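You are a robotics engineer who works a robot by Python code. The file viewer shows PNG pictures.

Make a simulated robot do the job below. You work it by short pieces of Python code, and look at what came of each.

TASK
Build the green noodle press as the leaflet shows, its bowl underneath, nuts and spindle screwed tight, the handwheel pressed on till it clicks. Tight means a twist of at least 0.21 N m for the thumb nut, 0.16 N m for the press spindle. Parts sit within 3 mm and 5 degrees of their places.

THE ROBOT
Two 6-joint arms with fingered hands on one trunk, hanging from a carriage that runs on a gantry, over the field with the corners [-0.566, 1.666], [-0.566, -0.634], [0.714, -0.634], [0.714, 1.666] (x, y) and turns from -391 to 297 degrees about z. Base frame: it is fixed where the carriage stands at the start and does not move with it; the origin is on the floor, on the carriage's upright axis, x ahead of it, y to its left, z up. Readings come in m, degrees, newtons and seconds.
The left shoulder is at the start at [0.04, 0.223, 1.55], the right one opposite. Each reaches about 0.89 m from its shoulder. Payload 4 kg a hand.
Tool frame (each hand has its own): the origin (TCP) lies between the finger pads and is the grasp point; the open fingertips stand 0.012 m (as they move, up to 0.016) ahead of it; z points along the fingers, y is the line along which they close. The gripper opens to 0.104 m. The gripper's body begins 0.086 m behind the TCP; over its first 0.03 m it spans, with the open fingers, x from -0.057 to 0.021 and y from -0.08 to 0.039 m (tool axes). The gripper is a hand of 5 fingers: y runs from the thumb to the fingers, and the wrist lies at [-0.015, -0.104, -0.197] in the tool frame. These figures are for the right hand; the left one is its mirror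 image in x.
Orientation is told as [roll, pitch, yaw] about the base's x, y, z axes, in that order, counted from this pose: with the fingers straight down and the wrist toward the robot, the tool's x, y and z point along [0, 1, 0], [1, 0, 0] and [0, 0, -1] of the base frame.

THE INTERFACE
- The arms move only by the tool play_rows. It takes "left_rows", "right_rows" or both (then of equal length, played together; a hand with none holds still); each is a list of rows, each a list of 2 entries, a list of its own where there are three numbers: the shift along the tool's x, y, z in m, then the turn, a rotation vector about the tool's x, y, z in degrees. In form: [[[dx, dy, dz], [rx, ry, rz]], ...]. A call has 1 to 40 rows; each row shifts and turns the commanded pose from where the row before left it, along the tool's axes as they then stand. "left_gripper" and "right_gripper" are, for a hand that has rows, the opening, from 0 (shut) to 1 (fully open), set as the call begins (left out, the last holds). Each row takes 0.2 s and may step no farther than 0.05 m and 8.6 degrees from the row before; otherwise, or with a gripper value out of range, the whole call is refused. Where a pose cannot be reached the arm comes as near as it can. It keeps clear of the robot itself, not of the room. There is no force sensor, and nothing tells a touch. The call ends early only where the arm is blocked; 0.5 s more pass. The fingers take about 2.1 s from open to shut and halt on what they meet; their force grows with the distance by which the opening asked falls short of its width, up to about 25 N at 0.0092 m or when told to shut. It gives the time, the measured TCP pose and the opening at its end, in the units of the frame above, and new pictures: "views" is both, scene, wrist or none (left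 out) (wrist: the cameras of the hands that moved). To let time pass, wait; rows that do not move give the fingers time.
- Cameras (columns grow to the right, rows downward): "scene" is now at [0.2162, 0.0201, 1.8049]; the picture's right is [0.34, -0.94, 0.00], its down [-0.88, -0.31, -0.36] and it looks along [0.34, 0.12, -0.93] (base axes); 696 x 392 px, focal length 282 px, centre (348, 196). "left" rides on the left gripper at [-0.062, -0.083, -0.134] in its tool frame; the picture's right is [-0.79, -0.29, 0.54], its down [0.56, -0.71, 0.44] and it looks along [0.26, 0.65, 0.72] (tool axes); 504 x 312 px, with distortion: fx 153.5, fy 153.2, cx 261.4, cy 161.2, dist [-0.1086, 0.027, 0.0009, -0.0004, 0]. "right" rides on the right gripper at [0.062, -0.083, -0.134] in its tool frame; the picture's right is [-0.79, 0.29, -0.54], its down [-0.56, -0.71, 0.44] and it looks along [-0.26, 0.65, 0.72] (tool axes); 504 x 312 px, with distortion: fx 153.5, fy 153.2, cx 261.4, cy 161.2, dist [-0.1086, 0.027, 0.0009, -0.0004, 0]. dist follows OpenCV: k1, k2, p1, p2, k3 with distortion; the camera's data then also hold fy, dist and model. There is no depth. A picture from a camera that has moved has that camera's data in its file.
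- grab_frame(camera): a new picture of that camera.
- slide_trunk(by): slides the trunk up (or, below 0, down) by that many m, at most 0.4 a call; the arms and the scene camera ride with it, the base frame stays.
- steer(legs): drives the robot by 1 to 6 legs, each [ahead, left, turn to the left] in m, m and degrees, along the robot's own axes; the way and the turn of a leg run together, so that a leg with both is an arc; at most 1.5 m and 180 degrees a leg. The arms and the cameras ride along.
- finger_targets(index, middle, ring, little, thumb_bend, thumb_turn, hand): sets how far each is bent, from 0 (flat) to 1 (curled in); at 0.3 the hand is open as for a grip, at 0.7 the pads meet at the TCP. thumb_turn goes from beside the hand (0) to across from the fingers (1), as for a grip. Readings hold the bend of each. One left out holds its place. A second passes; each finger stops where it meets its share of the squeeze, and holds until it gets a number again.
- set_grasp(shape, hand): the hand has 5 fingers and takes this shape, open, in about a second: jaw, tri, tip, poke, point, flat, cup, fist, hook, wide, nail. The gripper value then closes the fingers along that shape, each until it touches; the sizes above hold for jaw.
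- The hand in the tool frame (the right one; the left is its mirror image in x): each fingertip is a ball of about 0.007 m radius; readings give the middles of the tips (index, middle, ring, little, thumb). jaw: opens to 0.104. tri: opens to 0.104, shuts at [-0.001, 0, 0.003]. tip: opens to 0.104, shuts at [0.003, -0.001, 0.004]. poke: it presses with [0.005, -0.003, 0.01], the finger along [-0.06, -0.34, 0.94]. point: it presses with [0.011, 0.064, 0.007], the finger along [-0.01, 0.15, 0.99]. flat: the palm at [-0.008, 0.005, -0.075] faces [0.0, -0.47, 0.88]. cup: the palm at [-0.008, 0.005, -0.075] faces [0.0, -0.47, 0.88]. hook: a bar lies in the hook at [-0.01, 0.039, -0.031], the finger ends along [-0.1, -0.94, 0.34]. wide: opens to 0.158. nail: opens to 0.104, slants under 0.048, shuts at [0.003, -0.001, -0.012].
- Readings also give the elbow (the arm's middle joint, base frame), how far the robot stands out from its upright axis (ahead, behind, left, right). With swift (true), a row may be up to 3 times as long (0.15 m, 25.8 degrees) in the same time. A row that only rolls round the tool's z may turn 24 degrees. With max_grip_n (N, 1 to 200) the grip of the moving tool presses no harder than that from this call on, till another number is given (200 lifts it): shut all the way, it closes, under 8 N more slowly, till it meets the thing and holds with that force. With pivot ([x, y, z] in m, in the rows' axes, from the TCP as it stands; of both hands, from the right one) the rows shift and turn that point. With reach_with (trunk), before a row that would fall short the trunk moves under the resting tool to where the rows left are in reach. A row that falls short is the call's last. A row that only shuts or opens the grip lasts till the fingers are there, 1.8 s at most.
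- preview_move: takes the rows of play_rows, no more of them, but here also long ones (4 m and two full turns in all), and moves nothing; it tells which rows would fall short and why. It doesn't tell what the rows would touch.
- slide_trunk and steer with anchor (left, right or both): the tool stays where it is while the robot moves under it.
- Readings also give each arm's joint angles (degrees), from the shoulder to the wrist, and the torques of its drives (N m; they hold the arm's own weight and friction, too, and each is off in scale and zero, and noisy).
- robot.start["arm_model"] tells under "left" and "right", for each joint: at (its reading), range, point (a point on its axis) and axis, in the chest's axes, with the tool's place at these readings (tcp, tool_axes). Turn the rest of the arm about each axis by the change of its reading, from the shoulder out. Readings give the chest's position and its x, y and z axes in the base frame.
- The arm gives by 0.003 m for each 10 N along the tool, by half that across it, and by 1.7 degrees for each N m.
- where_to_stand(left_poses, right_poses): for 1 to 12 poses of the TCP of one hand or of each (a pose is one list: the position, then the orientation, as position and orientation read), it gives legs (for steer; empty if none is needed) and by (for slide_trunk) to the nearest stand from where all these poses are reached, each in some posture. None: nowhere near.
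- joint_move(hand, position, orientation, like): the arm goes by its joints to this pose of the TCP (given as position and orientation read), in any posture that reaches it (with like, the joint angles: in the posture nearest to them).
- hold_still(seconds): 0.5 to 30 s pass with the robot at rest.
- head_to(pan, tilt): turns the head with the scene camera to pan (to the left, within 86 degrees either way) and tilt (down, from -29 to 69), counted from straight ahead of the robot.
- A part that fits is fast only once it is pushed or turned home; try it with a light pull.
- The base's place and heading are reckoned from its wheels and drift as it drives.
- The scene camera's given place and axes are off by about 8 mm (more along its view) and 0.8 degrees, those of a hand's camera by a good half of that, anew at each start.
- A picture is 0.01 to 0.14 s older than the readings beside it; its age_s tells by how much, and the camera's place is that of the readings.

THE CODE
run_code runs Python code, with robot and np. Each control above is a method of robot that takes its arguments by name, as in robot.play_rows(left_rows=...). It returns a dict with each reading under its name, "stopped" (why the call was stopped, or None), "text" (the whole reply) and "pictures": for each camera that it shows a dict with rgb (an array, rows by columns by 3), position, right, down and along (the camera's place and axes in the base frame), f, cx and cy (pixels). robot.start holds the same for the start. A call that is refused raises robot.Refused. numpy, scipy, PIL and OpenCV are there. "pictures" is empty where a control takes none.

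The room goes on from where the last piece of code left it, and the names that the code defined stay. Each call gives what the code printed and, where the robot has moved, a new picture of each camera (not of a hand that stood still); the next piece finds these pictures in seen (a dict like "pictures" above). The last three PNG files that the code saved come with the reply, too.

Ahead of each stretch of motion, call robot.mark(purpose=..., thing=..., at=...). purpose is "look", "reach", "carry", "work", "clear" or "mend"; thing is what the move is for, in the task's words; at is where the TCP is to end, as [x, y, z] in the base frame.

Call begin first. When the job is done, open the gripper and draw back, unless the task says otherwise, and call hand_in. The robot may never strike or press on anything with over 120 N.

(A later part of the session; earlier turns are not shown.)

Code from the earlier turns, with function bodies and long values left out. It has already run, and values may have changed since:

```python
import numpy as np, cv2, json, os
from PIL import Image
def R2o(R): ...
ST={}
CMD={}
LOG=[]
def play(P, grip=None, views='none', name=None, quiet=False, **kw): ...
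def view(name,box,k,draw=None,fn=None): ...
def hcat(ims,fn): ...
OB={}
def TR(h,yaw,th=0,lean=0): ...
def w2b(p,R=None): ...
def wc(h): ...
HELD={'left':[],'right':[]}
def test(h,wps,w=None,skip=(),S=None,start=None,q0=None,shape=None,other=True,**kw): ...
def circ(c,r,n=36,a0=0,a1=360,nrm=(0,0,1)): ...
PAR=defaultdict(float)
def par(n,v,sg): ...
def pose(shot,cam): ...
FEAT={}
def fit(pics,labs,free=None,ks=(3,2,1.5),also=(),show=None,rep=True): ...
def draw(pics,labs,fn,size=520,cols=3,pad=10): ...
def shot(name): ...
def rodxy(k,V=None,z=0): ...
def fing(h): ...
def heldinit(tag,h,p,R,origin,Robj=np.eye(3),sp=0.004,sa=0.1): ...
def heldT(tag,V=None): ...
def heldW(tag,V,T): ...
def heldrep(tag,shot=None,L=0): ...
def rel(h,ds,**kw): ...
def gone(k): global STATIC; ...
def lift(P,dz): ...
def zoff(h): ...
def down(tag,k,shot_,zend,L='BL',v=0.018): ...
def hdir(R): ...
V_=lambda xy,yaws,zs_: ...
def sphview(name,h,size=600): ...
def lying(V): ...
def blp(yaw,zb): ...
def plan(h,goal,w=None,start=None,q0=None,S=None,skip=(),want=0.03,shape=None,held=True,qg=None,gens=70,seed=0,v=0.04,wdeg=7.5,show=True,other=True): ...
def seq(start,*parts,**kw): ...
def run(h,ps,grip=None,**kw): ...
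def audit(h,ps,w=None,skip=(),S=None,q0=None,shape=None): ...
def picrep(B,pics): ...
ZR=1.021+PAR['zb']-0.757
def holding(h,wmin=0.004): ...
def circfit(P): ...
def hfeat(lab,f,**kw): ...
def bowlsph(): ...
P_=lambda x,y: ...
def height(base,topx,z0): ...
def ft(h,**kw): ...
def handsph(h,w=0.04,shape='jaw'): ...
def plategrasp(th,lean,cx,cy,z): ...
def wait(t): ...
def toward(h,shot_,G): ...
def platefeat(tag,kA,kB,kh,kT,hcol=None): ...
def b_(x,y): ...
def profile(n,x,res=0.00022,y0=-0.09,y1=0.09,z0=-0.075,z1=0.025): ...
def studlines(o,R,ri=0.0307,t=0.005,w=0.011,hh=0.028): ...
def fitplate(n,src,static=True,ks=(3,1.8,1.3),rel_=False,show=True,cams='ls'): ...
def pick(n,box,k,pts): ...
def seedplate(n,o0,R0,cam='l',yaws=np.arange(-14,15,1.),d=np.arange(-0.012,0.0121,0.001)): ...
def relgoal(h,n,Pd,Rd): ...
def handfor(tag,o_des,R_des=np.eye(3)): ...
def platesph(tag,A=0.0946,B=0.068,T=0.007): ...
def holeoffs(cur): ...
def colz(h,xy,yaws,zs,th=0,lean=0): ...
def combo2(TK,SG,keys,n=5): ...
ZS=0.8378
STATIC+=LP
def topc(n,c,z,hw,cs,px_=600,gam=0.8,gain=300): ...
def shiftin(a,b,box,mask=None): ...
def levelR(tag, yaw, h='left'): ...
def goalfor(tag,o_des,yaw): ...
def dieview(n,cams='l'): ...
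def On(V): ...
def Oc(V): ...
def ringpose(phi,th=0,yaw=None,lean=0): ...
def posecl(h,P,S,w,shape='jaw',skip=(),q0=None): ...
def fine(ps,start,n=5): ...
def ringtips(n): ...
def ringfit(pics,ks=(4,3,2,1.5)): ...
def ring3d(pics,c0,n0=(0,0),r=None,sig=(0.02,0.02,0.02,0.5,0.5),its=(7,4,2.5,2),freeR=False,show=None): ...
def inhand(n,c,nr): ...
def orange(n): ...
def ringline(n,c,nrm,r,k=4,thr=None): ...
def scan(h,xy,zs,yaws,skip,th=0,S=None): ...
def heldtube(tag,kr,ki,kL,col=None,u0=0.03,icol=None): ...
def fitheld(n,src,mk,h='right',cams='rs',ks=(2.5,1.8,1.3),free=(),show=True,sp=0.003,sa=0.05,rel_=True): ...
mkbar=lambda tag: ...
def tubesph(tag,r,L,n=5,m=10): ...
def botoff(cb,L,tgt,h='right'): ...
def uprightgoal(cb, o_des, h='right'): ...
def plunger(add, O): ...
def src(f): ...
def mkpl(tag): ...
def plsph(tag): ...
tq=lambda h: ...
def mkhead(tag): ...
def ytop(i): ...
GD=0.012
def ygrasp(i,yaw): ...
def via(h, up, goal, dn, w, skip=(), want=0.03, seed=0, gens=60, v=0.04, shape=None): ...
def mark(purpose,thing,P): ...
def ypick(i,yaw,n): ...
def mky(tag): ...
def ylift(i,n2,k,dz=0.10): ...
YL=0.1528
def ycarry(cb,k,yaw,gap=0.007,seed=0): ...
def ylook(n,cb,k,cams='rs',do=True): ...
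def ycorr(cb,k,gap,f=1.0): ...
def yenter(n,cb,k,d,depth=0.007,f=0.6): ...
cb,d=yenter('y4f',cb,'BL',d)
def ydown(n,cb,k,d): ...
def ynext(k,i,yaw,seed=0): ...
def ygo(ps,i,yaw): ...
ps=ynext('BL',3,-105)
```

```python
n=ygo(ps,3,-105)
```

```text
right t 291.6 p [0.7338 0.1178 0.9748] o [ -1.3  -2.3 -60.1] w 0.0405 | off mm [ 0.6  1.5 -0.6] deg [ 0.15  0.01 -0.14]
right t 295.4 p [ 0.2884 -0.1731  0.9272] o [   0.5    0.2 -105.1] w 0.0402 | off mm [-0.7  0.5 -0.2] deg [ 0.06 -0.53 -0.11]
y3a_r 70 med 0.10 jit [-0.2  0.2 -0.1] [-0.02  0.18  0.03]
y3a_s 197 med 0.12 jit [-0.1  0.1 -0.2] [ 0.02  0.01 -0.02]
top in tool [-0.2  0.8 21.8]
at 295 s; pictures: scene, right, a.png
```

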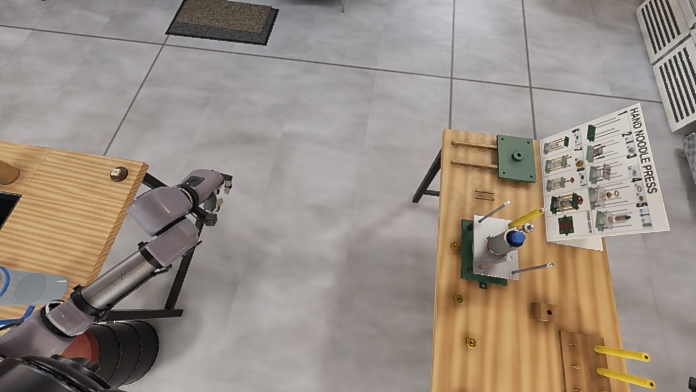

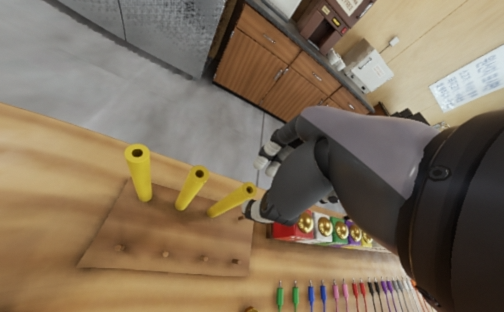

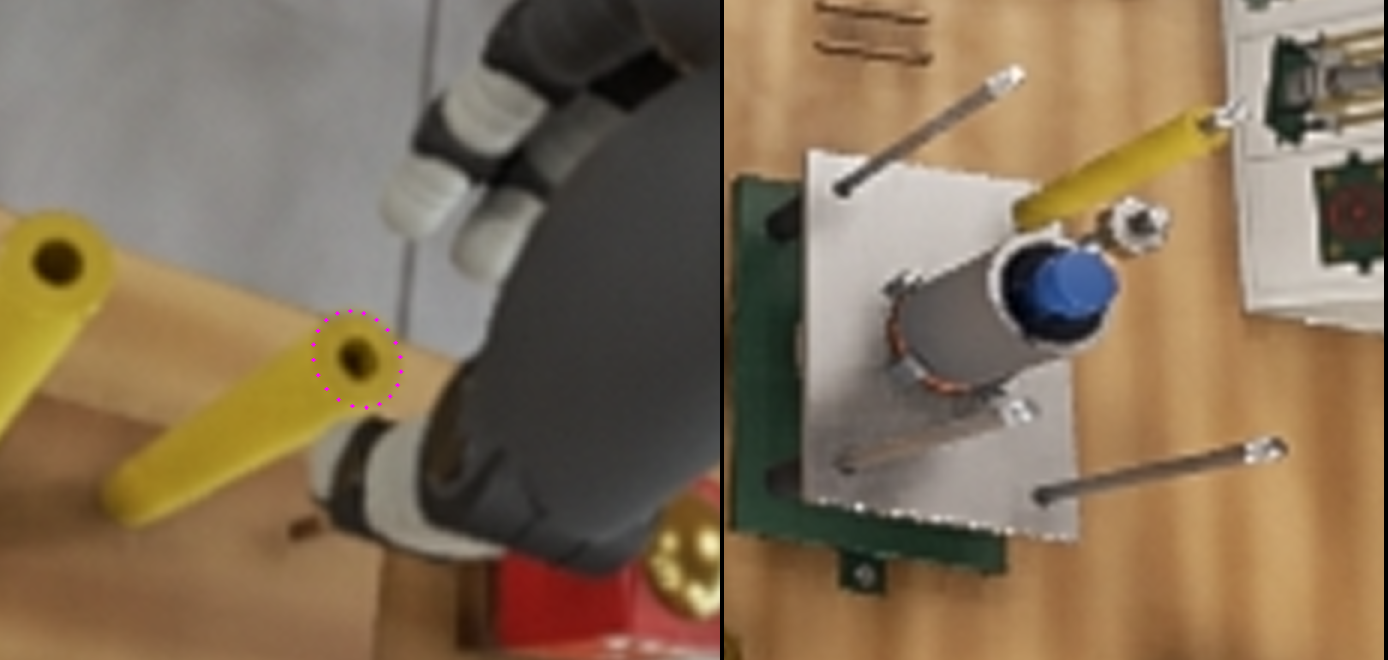

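```python
n2,t=ypick(3,-105,n)
assert abs(t[0]+0.001)<0.0025 and abs(t[1])<0.003
def ylift(i,n2,k,dz=0.06):
    play({'right':[CMD['right']]},0.009/0.104,max_grip_n=16);fing('right')
    gone('Y%d'%i)
    heldinit('Y%d@%s'%(i,n2),'right',*pose(n2,'right'),ytop(i))
    mark('carry','yellow spacer',(rodxy(k,z=0.979),TR('right',-60)))
    rel('right',[[0,0,dz]],v=0.025);fing('right')
    n3='y%dc'%i;shot(n3)
    return fitheld(n3,('Y%d@%s'%(i,n2),n2),mky,cams='r',ks=(3,2,1.3),sp=0.0012)
YL=0.154;par('YL',YL,0.001)
cb=ylift(3,n2,'FL')
ps=ycarry(cb,'FL',-45)
for p,R in ps: print(p.round(3),R2o(R).round(0))
```

```text
right t 296.7 p [ 0.2894 -0.1732  0.8925] o [  -0.2   -0.1 -104.9] w 0.0402 | off mm [-0.6  0.6 -1.1] deg [-0.02 -0.04  0.02]
y3b_r 63 med 0.10 jit [-0.2 -0.   1.3] [ 0.01  0.07 -0.04]
top in tool [ -1.5   1.5 -11.7]
right t 298.2 p [ 0.2893 -0.173   0.8923] o [  -0.2   -0.1 -104.9] w 0.0129 | off mm [-0.7  0.8 -1.3] deg [-0.02 -0.04  0.02]
right w 0.0129 bend [0.67, 0.66, 0.98, 0.99, 0.65, 1.0] tips [[7.6, 12.1, 3.7], [-9.5, 13.5, 3.6], [0.3, -13.9, 4.0]]
right t 299.4 p [ 0.2898 -0.1723  0.9536] o [  -0.2   -0.2 -105. ] w 0.0129 | off mm [-0.2  1.5 -0. ] deg [-0.12 -0.01 -0.08]
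right w 0.0129 bend [0.67, 0.66, 1.0, 1.0, 0.65, 1.0] tips [[7.6, 12.1, 3.7], [-9.5, 13.5, 3.6], [0.3, -13.9, 4.0]]
y3c_r 95 med 0.11 jit [-0.3 -0.3  0.1] [-0.    0.05  0.  ]
origin [ 0.2879 -0.1731  0.9667] axis [-0.08  0.17]
Y3@y3c d [0.1 0.6 1.3] rot [-0.04 -0.06 -0.  ] sd [0.52 0.54 0.79] [0.17 0.16 2.86]
right plan rows 16 len 0.64 (direct 0.64) minclear 0.022 lack 0.008 margin 17 q5 -58 q [ 34.  -6.  91. -26. -93.  27.]
right rows 54 err 0.0000 margin 17 jump 3 q5 -60 [ 32.  -6.  90. -26. -91.  28.] [(0.007, 'rodFL', 'held'), (0.0274, 'plunger', 'held'), (0.0289, 'Y2', 'held')]
[ 0.302 -0.158  0.96 ] [  -2.   -0. -104.]
[ 0.331 -0.128  0.973] [  -5.   -0. -100.]
[ 0.363 -0.102  0.985] [ -7.  -0. -96.]
[ 0.396 -0.079  0.998] [ -8.  -1. -92.]
[ 0.43  -0.056  1.012] [ -8.  -1. -87.]
[ 0.464 -0.034  1.027] [ -8.  -1. -83.]
[ 0.498 -0.012  1.042] [ -8.  -1. -80.]
[0.53  0.011 1.058] [ -7.  -1. -76.]
[0.562 0.035 1.074] [ -6.  -1. -72.]
[0.593 0.061 1.09 ] [ -6.  -0. -68.]
[0.622 0.087 1.107] [ -5.  -0. -64.]
[0.65  0.114 1.125] [ -4.   0. -60.]
[0.677 0.143 1.143] [ -3.   0. -56.]
[0.702 0.173 1.161] [ -2.   0. -51.]
[0.725 0.204 1.179] [ -1.   0. -47.]
[0.734 0.217 1.187] [ -0.  -0. -45.]
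[0.734 0.217 1.175] [ -0.  -0. -45.]
[0.734 0.217 1.167] [ -0.  -0. -45.]
at 299 s; pictures: scene, right, a.png
```

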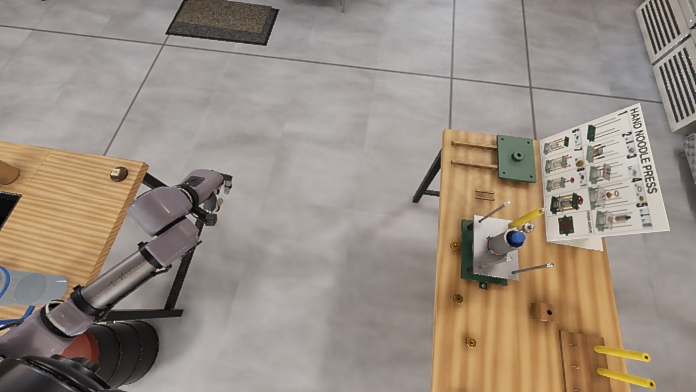

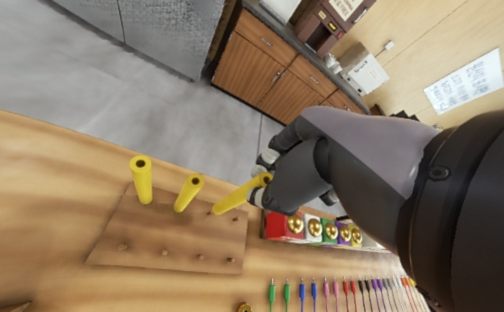

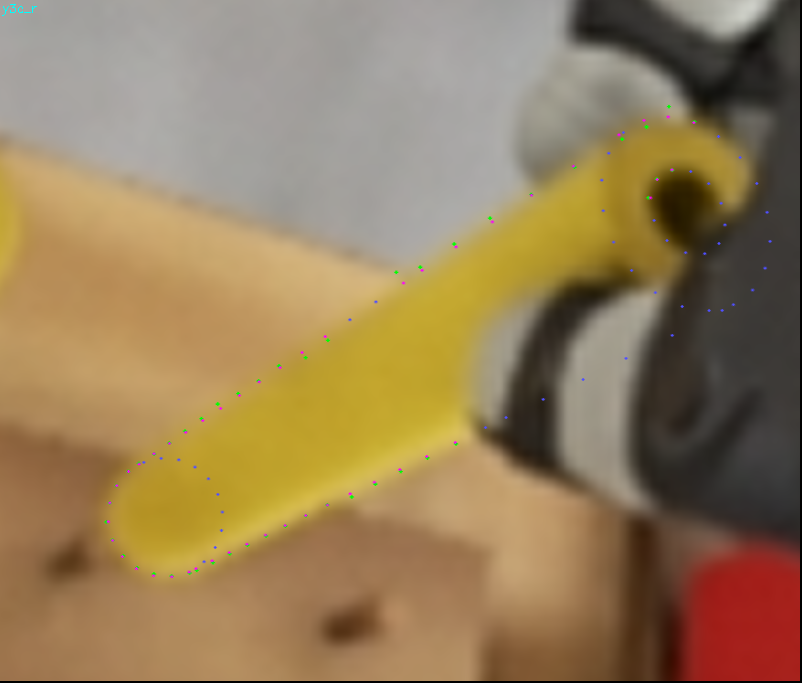

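```python
r=run('right',ps);fing('right')
cb,d=ylook('y3d',cb,'FL',cams='r')
if np.hypot(*d[:2])>0.0012:
    ycorr(cb,'FL',0.002);cb,d=ylook('y3e',cb,'FL',cams='r')
```

```text
right t 303.4 p [0.7321 0.2172 1.1653] o [ -0.5   0.1 -45. ] w 0.0129 | off mm [-1.8 -0.2 -1.5] deg [ 0.06  0.19 -0.01]
right w 0.0129 bend [0.67, 0.66, 1.0, 1.0, 0.65, 1.0] tips [[7.6, 12.1, 3.7], [-9.5, 13.5, 3.6], [0.3, -13.9, 4.0]]
y3d_r 238 med 0.15 jit [ 0.1  0.2 -1. ] [-0.05 -0.01  0.05]
origin [0.7323 0.2159 1.1794] axis [-0.13 -0.36]
Y3@y3d d [0.7 0.3 0.4] rot [-0.11 -0.46  0.  ] sd [0.37 0.38 0.57] [0.13 0.13 1.72]
bottom off [-1.2  1.9] top off [-1.6  0.9] bottom z 1.0254
right t 304.2 p [0.7366 0.2161 1.163 ] o [ -0.7  -0.4 -45.1] w 0.0129 | off mm [ 1.2 -0.3  0.9] deg [-0.08 -0.15 -0.11]
y3e_r 232 med 0.15 jit [-1.4  0.2 -0.6] [-0.04  0.04  0.11]
origin [0.7348 0.2149 1.1767] axis [-0.35  0.14]
Y3@y3e d [0.4 0.5 0.3] rot [-0.1  -0.04 -0.  ] sd [0.41 0.4  0.58] [0.14 0.15 1.72]
bottom off [ 1.9 -0.5] top off [ 1.  -0.1] bottom z 1.0227
at 304 s; pictures: scene, right, b.png, a.png
```

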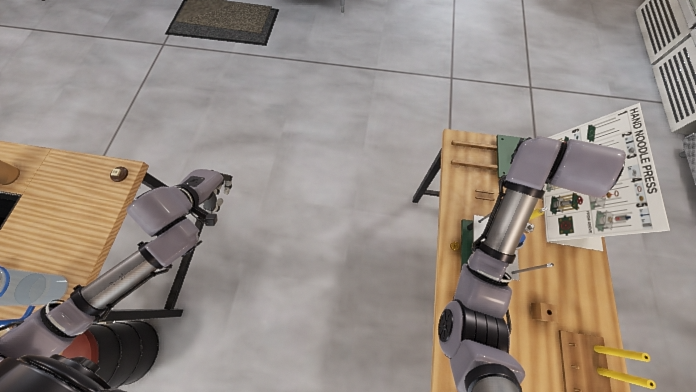

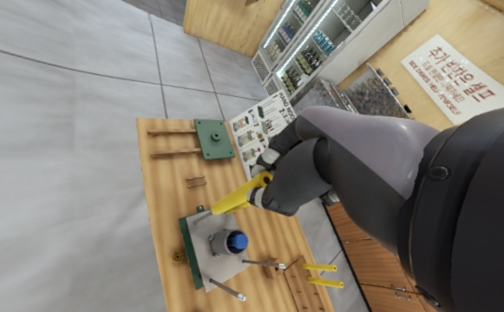

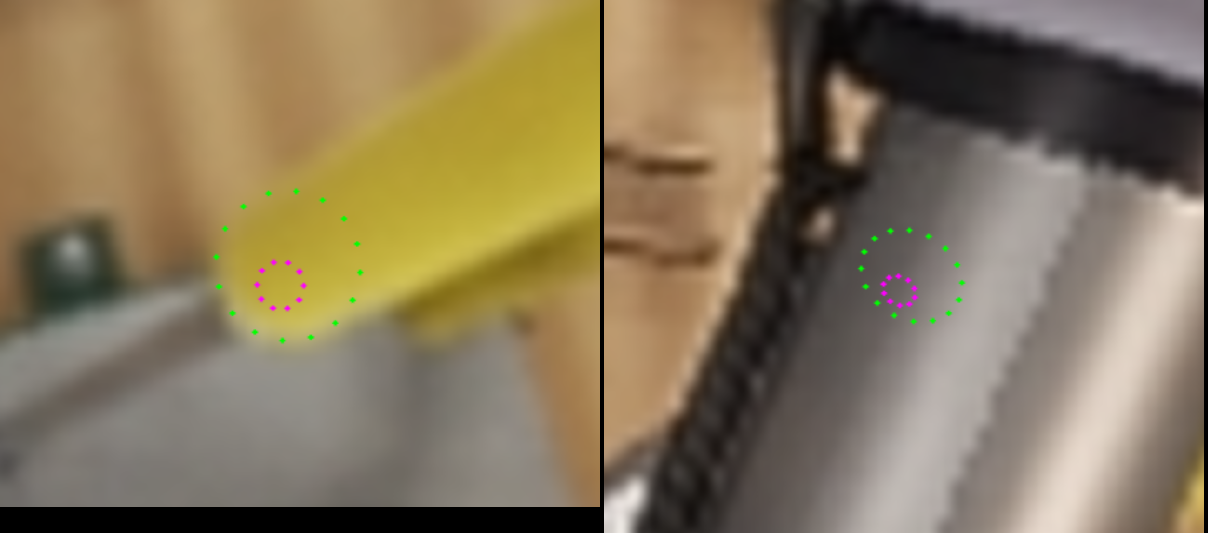

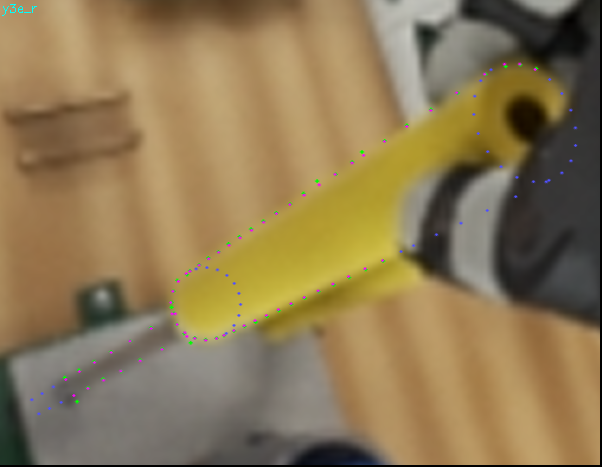

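```python
def ytrim(n,cb,k,d,f=0.75):
    rel('right',[[-d[0]*f,-d[1]*f,-max(0,d[2]-0.0018)]],v=0.004)
    return ylook(n,cb,k,cams='r')
cb,d=ytrim('y3e2',cb,'FL',d)
if np.hypot(*d[:2])<0.0012: cb,d=yenter('y3f',cb,'FL',d)
```

```text
right t 304.6 p [0.7348 0.2163 1.163 ] o [ -0.7  -0.4 -44.9] w 0.013 | off mm [ 0.8 -0.5  3.1] deg [-0.08 -0.15  0.09]
y3e2_r 239 med 0.17 jit [-0.4  0.5 -1.2] [-0.01 -0.04 -0.01]
origin [0.7332 0.2159 1.1765] axis [-0.71  0.52]
Y3@y3e2 d [0.1 0.2 0.6] rot [-0.37  0.19 -0.  ] sd [0.37 0.38 0.57] [0.13 0.13 1.72]
bottom off [ 1.2 -0.6] top off [-0.7  0.9] bottom z 1.0225
at 305 s; pictures: scene, b.png, a.png
```

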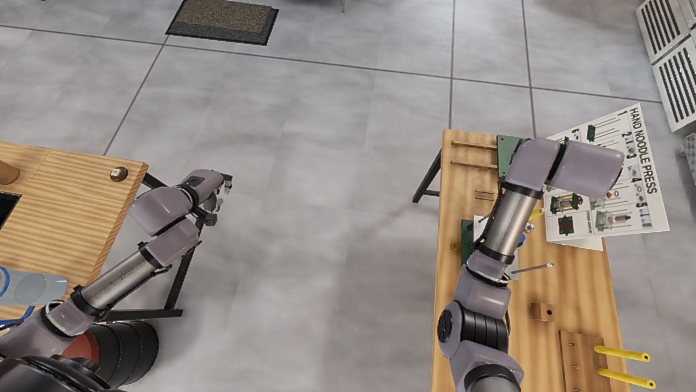

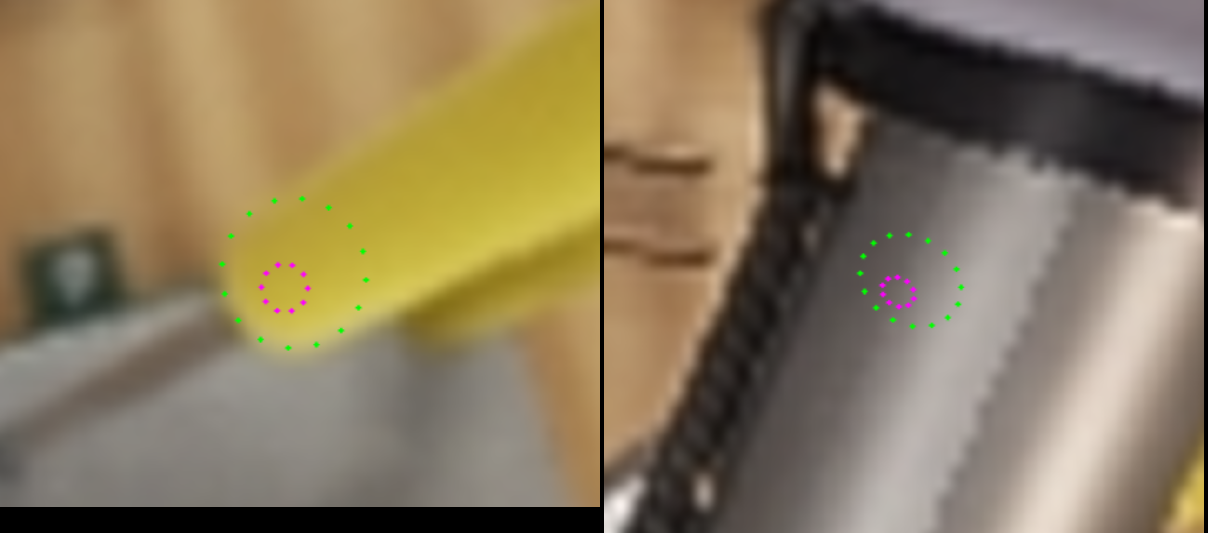

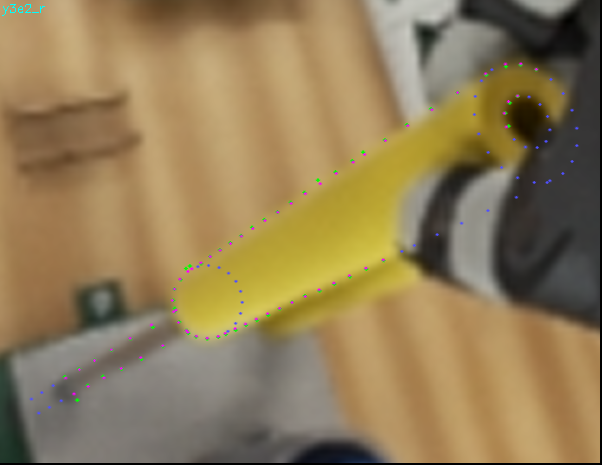

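```python
for L_ in LOG[-3:]: print(L_['right_joint torques'],L_['right_position'])
def yfit(n,i,k,cams='r',show=True,zfix=None):
    # translation tied to the grasp: the axis passes the pads, depth as gripped
    src_='Y%d@y%db'%(i,i);t0,_=heldT(src_);tag='Y%d@%s'%(i,n);p,R=pose(n,'right')
    prev=YC.get(i,src_);Ro=heldT(prev)[1];gp=np.array([-0.0012,0.0008,0.0035]);dep=(0.0035-t0[2]) if zfix is None else zfix
    t=gp+Ro[:,2]*dep
    heldinit(tag,'right',p,R,p+R@t,R@Ro,sp=0.0007,sa=0.03);par(tag+':2',0,0.0002)
    L=mky(tag);pics=[n+'_'+c_ for c_ in cams]
    fit(pics,L+STATIC,free=lambda k_:k_.startswith((tag+':','j:'+n+':')),ks=(2.5,1.8,1.3));heldrep(tag);YC[i]=tag
    cb=(tag,n);o,R=heldW(tag,PAR,pose(n,'right'));print('axis',np.degrees(R[:2,2]).round(2))
    b=botoff(cb,YL,rodxy(k,z=ZR))
    if show: draw(pics,L+['rod%s.c'%k],'a.png',size=800)
    return cb,b-rodxy(k,z=ZR)
YC={3:'Y3@y3c',4:'Y4@y4c'}
for n in ('y4d','y4e','y4f'): yfit(n,4,'BL',show=False)
for n in ('y3d','y3e','y3e2'): cb,d=yfit(n,3,'FL')
```

```text
[20.78, -0.9, -0.17, 8.71, -1.18, 0.58, 0.06] [0.7321, 0.2172, 1.1653]
[19.96, -1.24, -0.03, 8.98, -1.3, 0.56, 0.04] [0.7366, 0.2161, 1.163]
[18.16, -1.66, -0.29, 7.31, -1.05, 0.32, 0.03] [0.7348, 0.2163, 1.163]
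y4d_r 287 med 0.15 jit [-1.1  0.  -0.2] [-0.05  0.07  0.07]
Y4@y4d d [ 0.7 -0.1  0. ] rot [ 0.24 -0.23  0.  ] sd [0.57 0.37 0.2 ] [0.16 0.23 1.72]
axis [ 0.02 -0.42]
bottom off [1.5 3.5] top off [1.5 2.4] bottom z 1.0240
y4e_r 292 med 0.15 jit [-0.1  0.6  0.1] [-0.03  0.06  0.07]
Y4@y4e d [-0.9 -0.6  0.2] rot [ 0.03 -1.03  0.  ] sd [0.29 0.18 0.19] [0.1  0.14 1.72]
axis [-0.13 -0.26]
bottom off [-0.7 -0.4] top off [-1.1 -1.1] bottom z 1.0191
y4f_r 287 med 0.17 jit [-0.9  0.2 -0.1] [-0.01  0.09  0.07]
Y4@y4f d [-0.3 -0.6  0.1] rot [0.06 0.27 0.  ] sd [0.39 0.23 0.19] [0.11 0.17 1.72]
axis [ 0.05 -0.1 ]
bottom off [-0.6 -0.7] top off [-0.5 -1. ] bottom z 1.0095
y3d_r 238 med 0.16 jit [ 0.1  0.2 -1. ] [-0.05 -0.01  0.05]
Y3@y3d d [-0.4 -0.7  0.1] rot [ 0.1  -0.61  0.  ] sd [0.23 0.22 0.19] [0.11 0.12 1.72]
axis [-0.01 -0.6 ]
bottom off [-1.2  1.4] top off [-1.2 -0.3] bottom z 1.0239
y3e_r 231 med 0.15 jit [-1.4  0.2 -0.6] [-0.04  0.03  0.11]
Y3@y3e d [ 0.1 -0.3  0.1] rot [-0.09 -0.03 -0.  ] sd [0.33 0.28 0.19] [0.13 0.15 1.72]
axis [-0.23 -0.1 ]
bottom off [ 1.9 -1.1] top off [ 1.3 -1.4] bottom z 1.0208
y3e2_r 238 med 0.17 jit [-0.4  0.5 -1.2] [-0.01 -0.04 -0.01]
Y3@y3e2 d [-0.4 -0.6  0.1] rot [-0.23  0.04  0.  ] sd [0.24 0.23 0.19] [0.11 0.12 1.72]
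axis [-0.53  0.08]
bottom off [ 1.3 -1.3] top off [-0.1 -1.1] bottom z 1.0201
at 305 s; pictures: a.png
```

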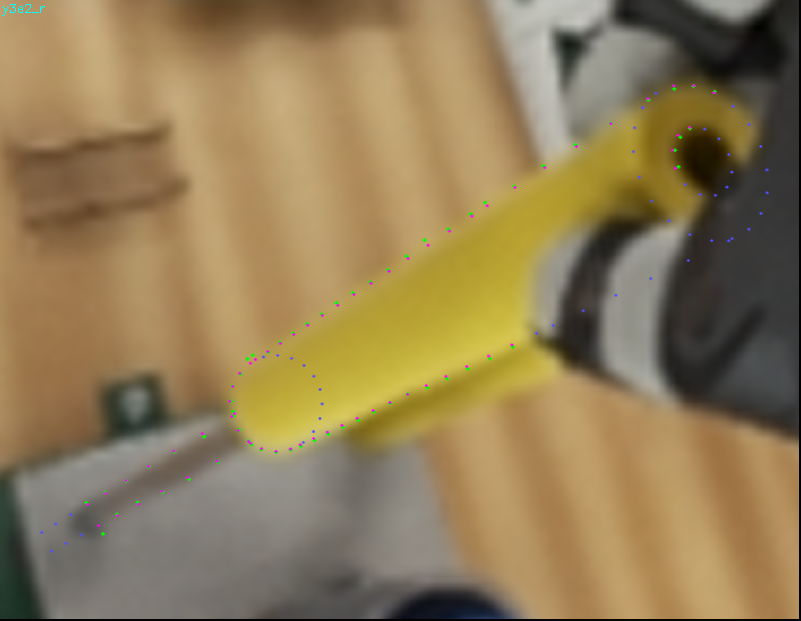

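```python
ZR=1.0195
robot.mark(purpose='mend',thing='yellow spacer',at=[float(x) for x in w2b(*lift(wc('right'),0.004))[0]])
rel('right',[[0,0,0.004],[-0.0004,0.0011,0.0045]],v=0.004,blend=0);print(tq('right'))
shot('y3e3');cb,d=yfit('y3e3',3,'FL')
```

```text
right t 305.5 p [0.7326 0.2173 1.1658] o [ -0.6  -0.3 -45. ] w 0.013 | off mm [-1.  -0.6  1.4] deg [ 0.07 -0.15 -0.01]
[20.97 -0.35 -0.11  8.95 -1.12  0.43  0.  ]
y3e3_r 237 med 0.15 jit [-0.7  0.2 -0.9] [-0.07  0.07  0.01]
Y3@y3e3 d [-0.3 -0.6  0.1] rot [ 0.2  -0.03  0.  ] sd [0.23 0.22 0.19] [0.11 0.12 1.72]
axis [-0.25 -0.14]
bottom off [-0.8  0.2] top off [-1.4 -0.2] bottom z 1.0228
at 305 s; pictures: scene, a.png
```

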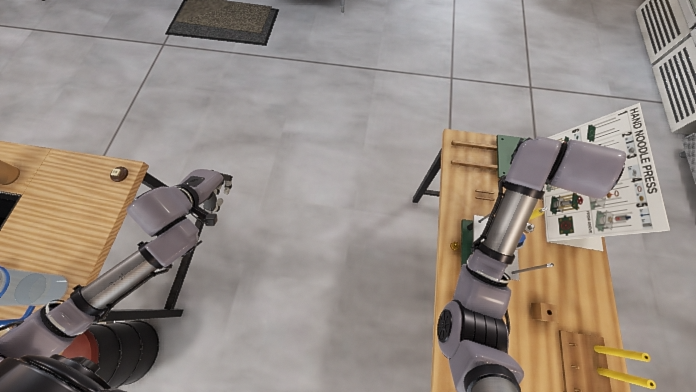

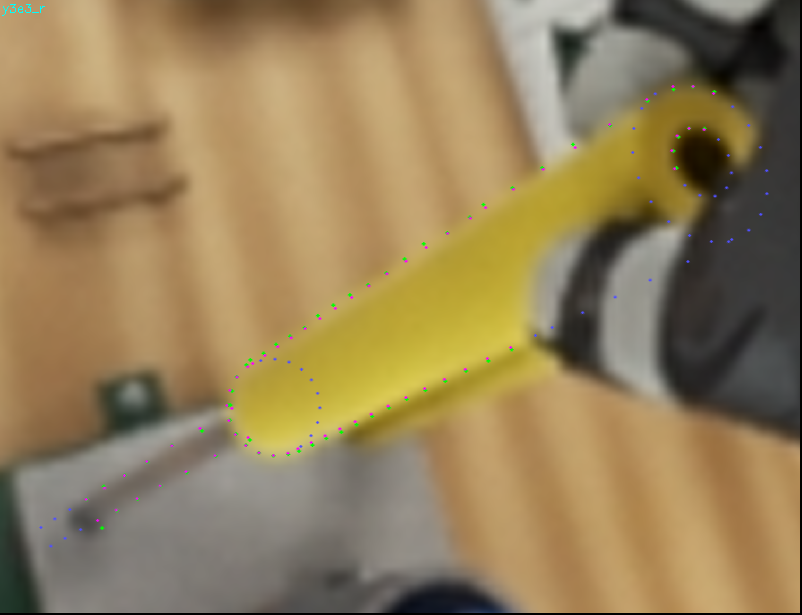

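```python
def yenter(n,i,cb,k,d,depth=0.006,f=0.5):
    t0=tq('right');z0=pose(cb[1],'right')[0][2];dz=-d[2]-depth
    rel('right',[[-d[0]*f,-d[1]*f,-0.001],[-d[0]*f,-d[1]*f,dz]],v=0.0035,blend=0);dt=tq('right')-t0
    shot(n);cb2,d2=yfit(n,i,k);sh=pose(n,'right')[0][2]-z0-dz;print('short mm %.1f'%(sh*1000),'dtq',dt.round(1));fing('right')
    return cb2,d2,(sh<0.002 and dt[3]>-1.2)
mark('carry','yellow spacer',(rodxy('FL',z=0.979),TR('right',-45)))
cb,d,ok=yenter('y3f',3,cb,'FL',d,f=0);print(ok)
if ok: ok=ydown('y3g',cb,'FL',d)
```

```text
right t 306.6 p [0.7343 0.2178 1.1553] o [ -0.6  -0.3 -45. ] w 0.013 | off mm [ 0.7 -0.1  0.1] deg [ 0.07 -0.15 -0.01]
y3f_r 235 med 0.18 jit [-0.4  0.2 -0.3] [-0.1   0.04  0.02]
Y3@y3f d [-0.3 -0.6  0.2] rot [ 0.42 -0.08  0.  ] sd [0.28 0.26 0.19] [0.12 0.13 1.72]
axis [ 0.07 -0.38]
bottom off [-0.3  0.6] top off [-0.2 -0.4] bottom z 1.0133
short mm -0.2 dtq [-0.9 -0.4  0.1 -0.1 -0.2  0.2  0. ]
right w 0.013 bend [0.67, 0.66, 1.0, 1.0, 0.65, 1.0] tips [[7.6, 12.1, 3.7], [-9.9, 13.1, 4.0], [-0.5, -12.3, 1.6]]
True
right rows 6 err 0.0000 margin 17 jump 6 q5 -62 other 0.443 [ 23.  -4.  68. -28. -62.  42.] [(0.0413, 'plunger', 'f3'), (0.0443, 'rodBL', 'palm'), (0.045, 'YSBL', 'f3')]
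right t 307.9 p [0.737  0.216  1.1447] o [ -0.5  -1.  -45. ] w 0.0134 | off mm [ 3.4 -1.9 11.4] deg [-0.36 -0.71 -0.01]
dtq [-11.7  -0.9  -0.   -8.7   2.   -1.4  -0.1]
caught? 0.011369075240553528
at 308 s; pictures: scene, right, a.png
```

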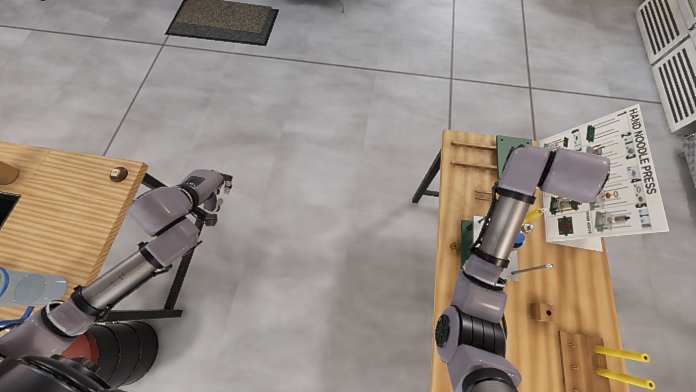

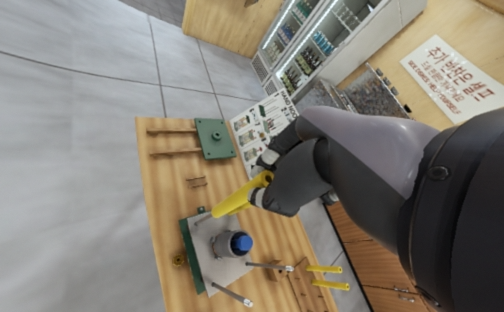

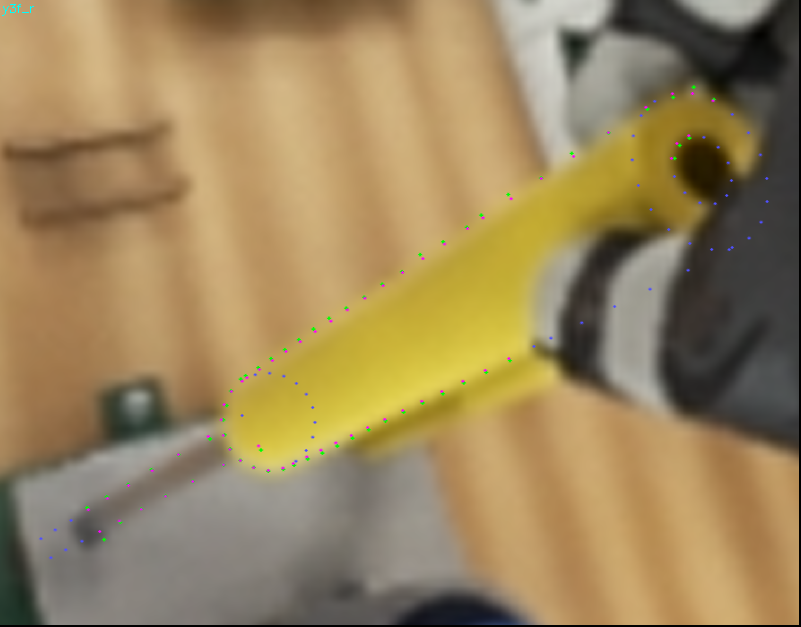

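```python
shot('y3f2')
robot.mark(purpose='mend',thing='yellow spacer',at=[float(x) for x in w2b(*lift(wc('right'),0.0135))[0]])
rel('right',[[0,0,0.0135]],v=0.007);print(tq('right'));fing('right')
cb,d=yfit('y3f2',3,'FL',show=False)
shot('y3f3');cb,d=yfit('y3f3',3,'FL')
```

```text
right t 309.2 p [0.7342 0.2181 1.1481] o [ -0.8  -0.4 -45.1] w 0.0121 | off mm [0.6 0.2 1.3] deg [-0.15 -0.08 -0.11]
[20.84 -0.31 -0.01  9.   -1.18  0.41  0.03]
right w 0.0121 bend [0.66, 0.66, 1.0, 1.0, 0.65, 1.0] tips [[7.5, 12.1, 4.5], [-9.9, 11.5, 4.1], [0.1, -13.8, 3.1]]
y3f2_r 230 med 0.17 jit [-0.7 -0.3 -1.2] [-0.12  0.02  0.01]
Y3@y3f2 d [-0.5 -1.3  0.2] rot [2.07 0.29 0.  ] sd [0.33 0.32 0.2 ] [0.14 0.15 1.72]
axis [ 1.36 -0.75]
bottom off [-0.4 -0.2] top off [ 3.2 -2.3] bottom z 1.0022
y3f3_r 227 med 0.19 jit [-0.9  0.4 -1.1] [-0.02  0.01  0.06]
Y3@y3f3 d [-0.4 -0.2  0.1] rot [-2.25  0.16 -0.  ] sd [0.24 0.25 0.19] [0.12 0.12 1.72]
axis [0.1  0.11]
bottom off [-0.3  0.3] top off [-0.1  0.6] bottom z 1.0047
at 309 s; pictures: scene, right, a.png
```

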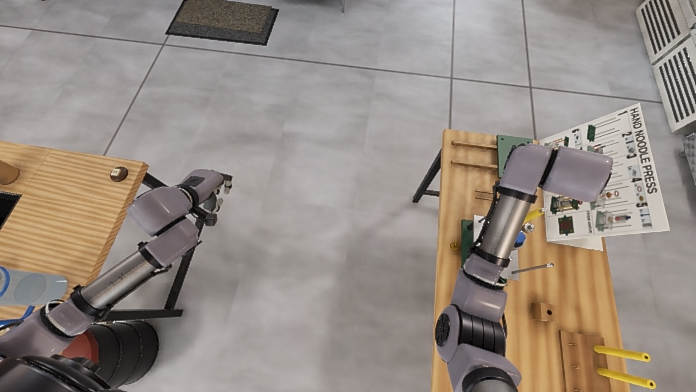

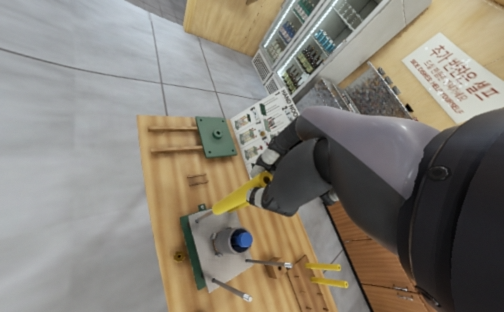

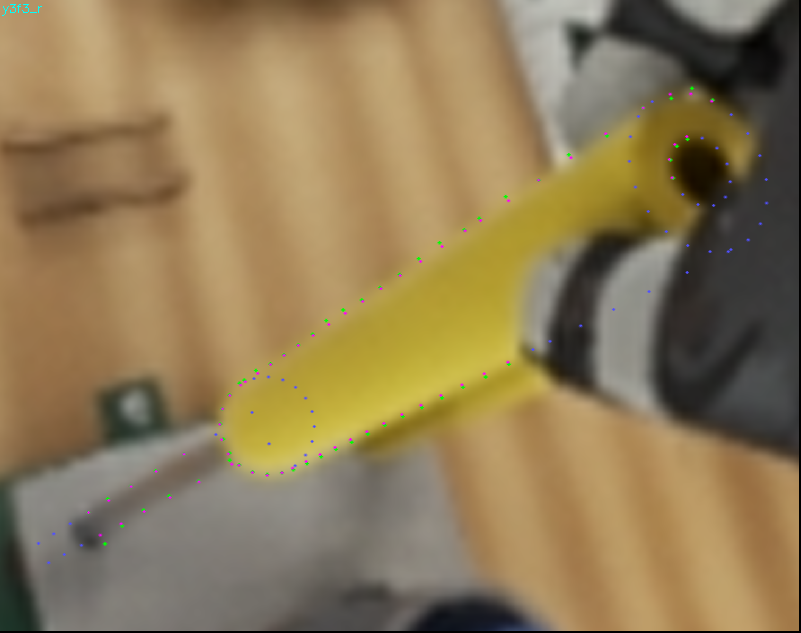

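```python
mark('carry','yellow spacer',(rodxy('FL',z=0.979),TR('right',-45)))
t0=tq('right');rel('right',[[-0.0011,0.0003,-0.0003],[-0.0011,0.0003,-0.007]],v=0.0025,blend=0);print('dtq',(tq('right')-t0).round(1))
shot('y3f4');cb,d=yfit('y3f4',3,'FL')
```

```text
right t 310.3 p [0.7336 0.2178 1.145 ] o [ -0.6  -0.6 -45. ] w 0.0124 | off mm [ 1.1 -0.4  5.2] deg [-0.15 -0.36 -0.01]
dtq [-5.9 -0.6 -0.1 -4.4  0.9 -0.5 -0. ]
y3f4_r 231 med 0.17 jit [-0.3 -0.  -0. ] [-0.09  0.01  0.  ]
Y3@y3f4 d [-1.1 -0.8  0.2] rot [ 0.23 -0.37  0.  ] sd [0.29 0.27 0.19] [0.13 0.13 1.72]
axis [-0.12 -0.15]
bottom off [-0.5 -0.4] top off [-0.8 -0.8] bottom z 1.0029
at 310 s; pictures: scene, a.png
```

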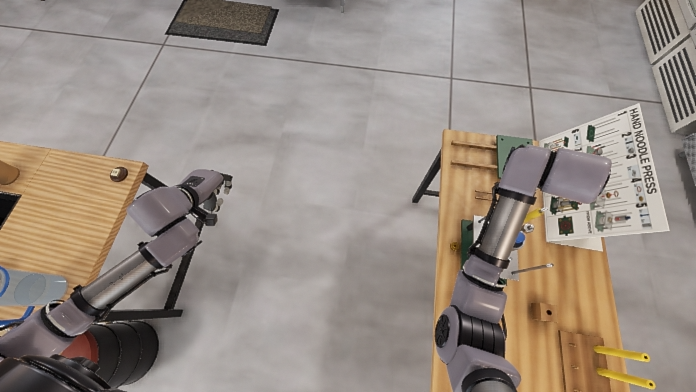

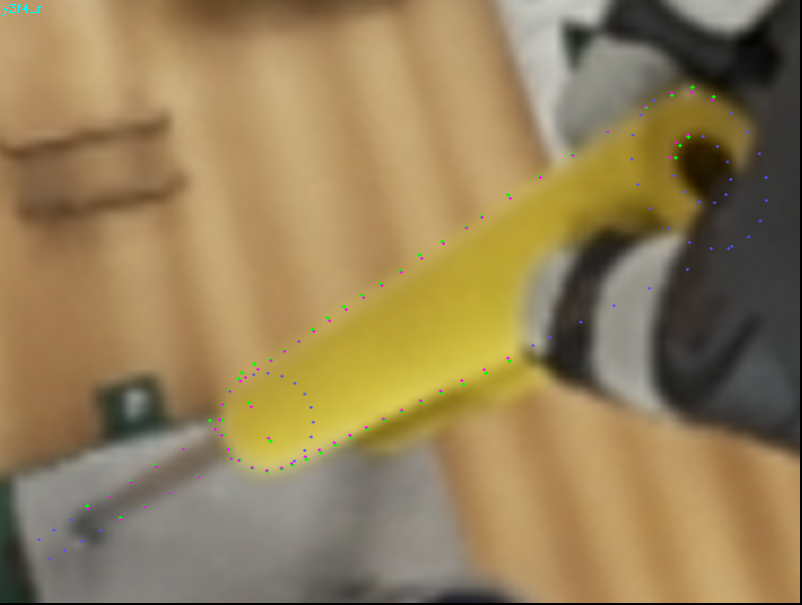

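```python
ycs=dict(YC)
cb4,d4=yfit('y4g',4,'BL',show=False)
YC.update(ycs)
# the rod's own place, seen in the scene pictures, at the shoulder's height
for k in('FL','BL','FR','BR'): print(k,rodxy(k)*1000)
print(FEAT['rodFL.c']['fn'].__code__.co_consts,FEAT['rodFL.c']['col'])
hcat([view('w3_r',(165,95,205,145),14),view('w4_r',(280,275,330,310),14),view('m7_r',(130,110,165,150),14)],'a.png')
```

```text
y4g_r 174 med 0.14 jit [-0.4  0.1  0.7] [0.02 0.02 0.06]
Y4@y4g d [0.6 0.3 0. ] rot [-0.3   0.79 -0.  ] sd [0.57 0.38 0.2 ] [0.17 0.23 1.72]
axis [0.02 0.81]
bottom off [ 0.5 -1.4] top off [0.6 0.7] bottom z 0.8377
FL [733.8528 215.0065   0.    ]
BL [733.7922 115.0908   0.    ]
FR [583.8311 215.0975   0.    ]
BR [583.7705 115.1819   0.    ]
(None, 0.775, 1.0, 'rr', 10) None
at 310 s; pictures: a.png
```

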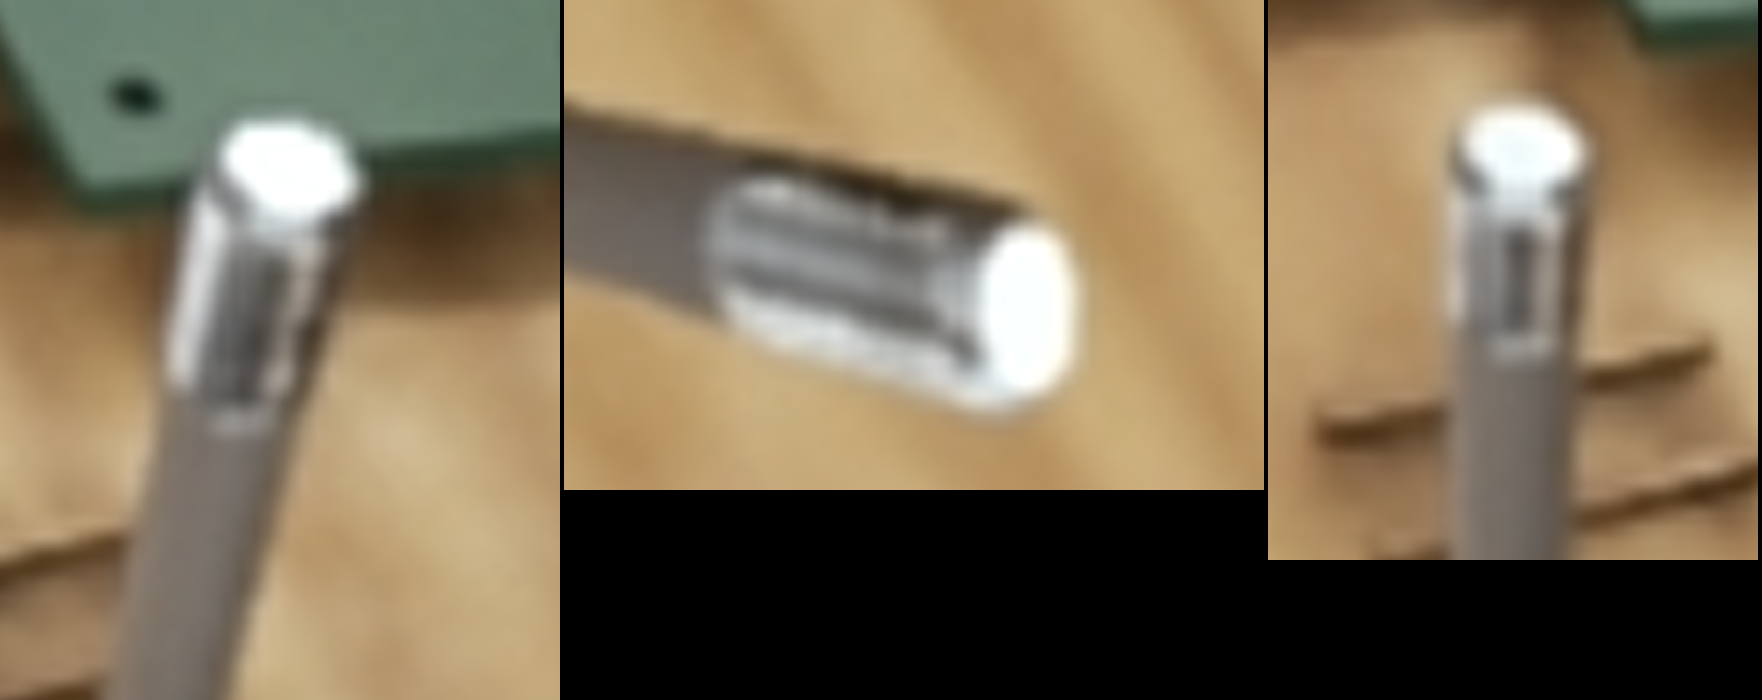

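```python
u=np.array([-0.6,0.8,0]);up=np.array([0,0,0.0039])
robot.mark(purpose='mend',thing='yellow spacer',at=[float(x) for x in w2b(*wc('right'))[0]])
rel('right',[up+u*0.0015],v=0.004);print(tq('right'))
rel('right',[-u*0.0055],v=0.0013,ease=False);print(tq('right'))
rel('right',[u*0.0035-up],v=0.002);print(tq('right'))
shot('y3f5');cb,d=yfit('y3f5',3,'FL')
```

```text
right t 311.1 p [0.7319 0.2201 1.1447] o [ -0.7  -0.3 -44.9] w 0.0123 | off mm [0.3 0.7 1. ] deg [-0.01 -0.08  0.09]
[19.59 -1.17 -0.08  8.83 -1.26  0.52  0.01]
right t 312.4 p [0.7342 0.2151 1.1436] o [ -0.7  -0.3 -44.9] w 0.0115 | off mm [-0.7  0.1 -0.1] deg [-0.01 -0.08  0.09]
[20.52 -0.09  0.07  9.2  -1.23  0.43  0.  ]
right t 313.6 p [0.7326 0.2192 1.1401] o [ -0.7  -0.3 -44.9] w 0.0116 | off mm [-0.2  1.4  0.3] deg [-0.01 -0.08  0.09]
[19.5  -1.02 -0.12  9.33 -1.32  0.43 -0.02]
y3f5_r 229 med 0.16 jit [-0.6 -0.3 -0.7] [-0.12 -0.04  0.  ]
Y3@y3f5 d [-0.6 -0.3  0.1] rot [-0.57  0.18 -0.  ] sd [0.24 0.24 0.19] [0.11 0.12 1.72]
axis [-0.28  0.18]
bottom off [-0.5 -0. ] top off [-1.3  0.4] bottom z 0.9978
at 314 s; pictures: scene, right, a.png
```

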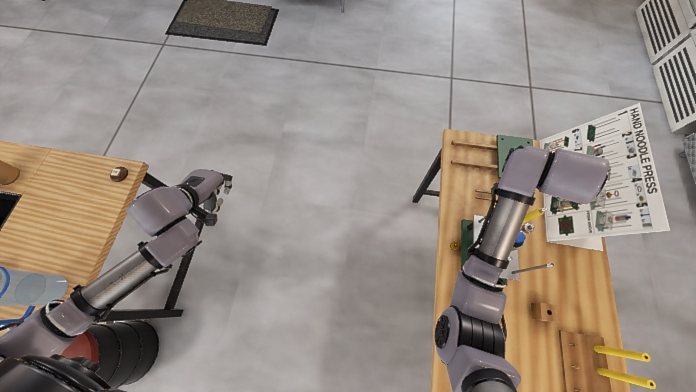

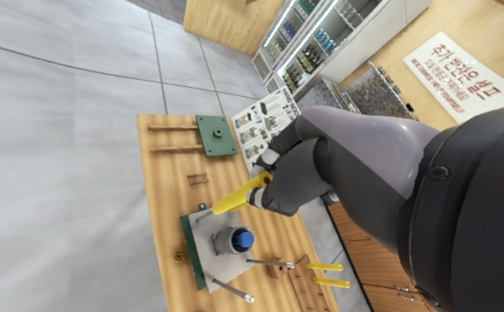

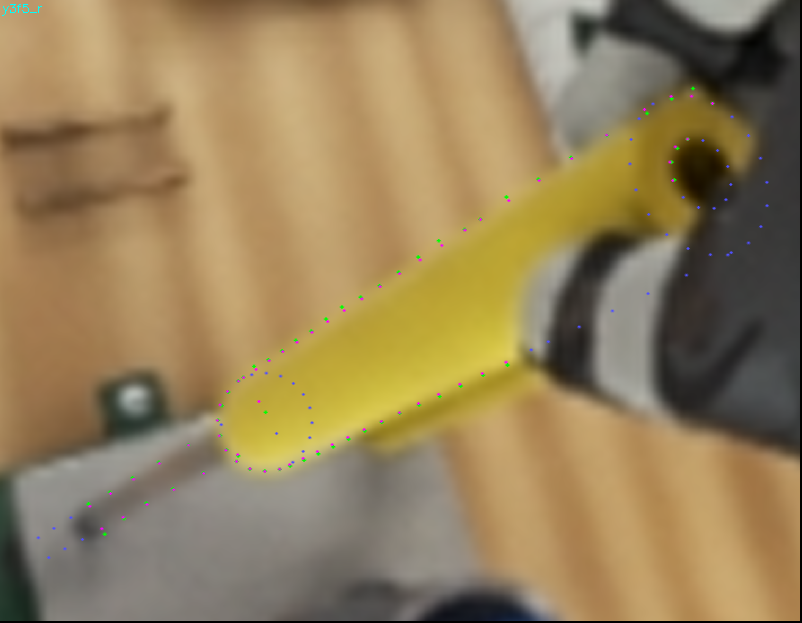

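```python
def yseat(n,i,cb,k,d):
    zb=ZR+d[2];HELD['right']=[]
    o,R=heldW(cb[0],PAR,pose(cb[1],'right'));e=(rodxy(k)-o)[:2]*0.5
    r=rel('right',[[e[0],e[1],-0.02],[e[0],e[1],ZS+0.004-zb]],v=0.028,blend=0);print(tq('right'))
    t0=tq('right');r=rel('right',[[0,0,-0.005]],v=0.003);print('dtq',(tq('right')-t0).round(1));fing('right')
    shot(n);cb,d=yfit(n,i,k,show=False)
    Image.fromarray(view(n+'_r',(180,140,310,250),7,draw=[(circ(rodxy(k,z=ZS),0.0099,16)[0],(255,0,255)),(circ(rodxy(k,z=ZS+YL),0.0099,16)[0],(255,0,255))])).save('a.png')
mark('carry','yellow spacer',(rodxy('FL',z=0.979),TR('right',-45)))
yseat('y3g',3,cb,'FL',d)
ps=ynext('FL',2,-90)
for p,R in ps: print(p.round(3),R2o(R).round(0))
```

```text
right t 315.3 p [0.733  0.2177 0.9838] o [ -0.7  -0.3 -44.9] w 0.0121 | off mm [-0.4  0.2 -0. ] deg [-0.01 -0.08  0.09]
[18.12 -0.24 -0.15  9.56 -1.48  0.46  0.05]
right t 316.1 p [0.7352 0.2173 0.9793] o [ -0.7  -0.3 -44.9] w 0.0121 | off mm [ 1.8 -0.2  0.5] deg [-0.01 -0.08  0.09]
dtq [-0.1 -0.9 -0.1 -0.6  0.1  0.   0. ]
right w 0.0121 bend [0.66, 0.66, 1.0, 1.0, 0.65, 1.0] tips [[7.5, 12.1, 4.5], [-10.5, 12.7, 4.3], [0.1, -13.8, 3.1]]
y3g_r 160 med 0.13 jit [-1.1  0.2 -1.1] [-0.06 -0.04 -0.04]
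Y3@y3g d [-0.2 -0.5  0.1] rot [0.52 0.19 0.  ] sd [0.33 0.37 0.2 ] [0.16 0.15 1.72]
axis [0.21 0.05]
bottom off [-0.3 -0.6] top off [ 0.3 -0.5] bottom z 0.8370
right plan rows 14 len 0.57 (direct 0.56) minclear 0.018 lack 0.002 margin 18 q5 -49 q [-10.  47.  63.  12. -49.  82.]
right rows 48 err 0.0000 margin 18 jump 2 q5 -49 [-10.  47.  63.  12. -49.  82.] [(0.0099, 'YSFL', 't0'), (0.014, 'rodFL', 'd2'), (0.0177, 'Y2', 't0')]
[0.734 0.217 0.998] [ -1.  -0. -45.]
[0.734 0.217 1.034] [ -1.  -0. -45.]
[0.725 0.199 1.043] [ -1.  -1. -47.]
[0.702 0.161 1.05 ] [ -2.  -3. -51.]
[0.676 0.125 1.048] [ -3.  -4. -55.]
[0.648 0.091 1.041] [ -3.  -5. -59.]
[0.62  0.058 1.032] [ -3.  -6. -62.]
[0.591 0.026 1.021] [ -3.  -6. -65.]
[ 0.561 -0.005  1.01 ] [ -3.  -6. -68.]
[ 0.531 -0.036  0.998] [ -3.  -6. -71.]
[ 0.499 -0.065  0.987] [ -2.  -6. -74.]
[ 0.467 -0.094  0.976] [ -2.  -5. -77.]
[ 0.434 -0.121  0.964] [ -2.  -4. -81.]
[ 0.399 -0.146  0.952] [ -1.  -3. -85.]
[ 0.364 -0.168  0.936] [ -0.  -1. -88.]
[ 0.349 -0.174  0.927] [  0.   0. -90.]
at 316 s; pictures: scene, right, a.png
```

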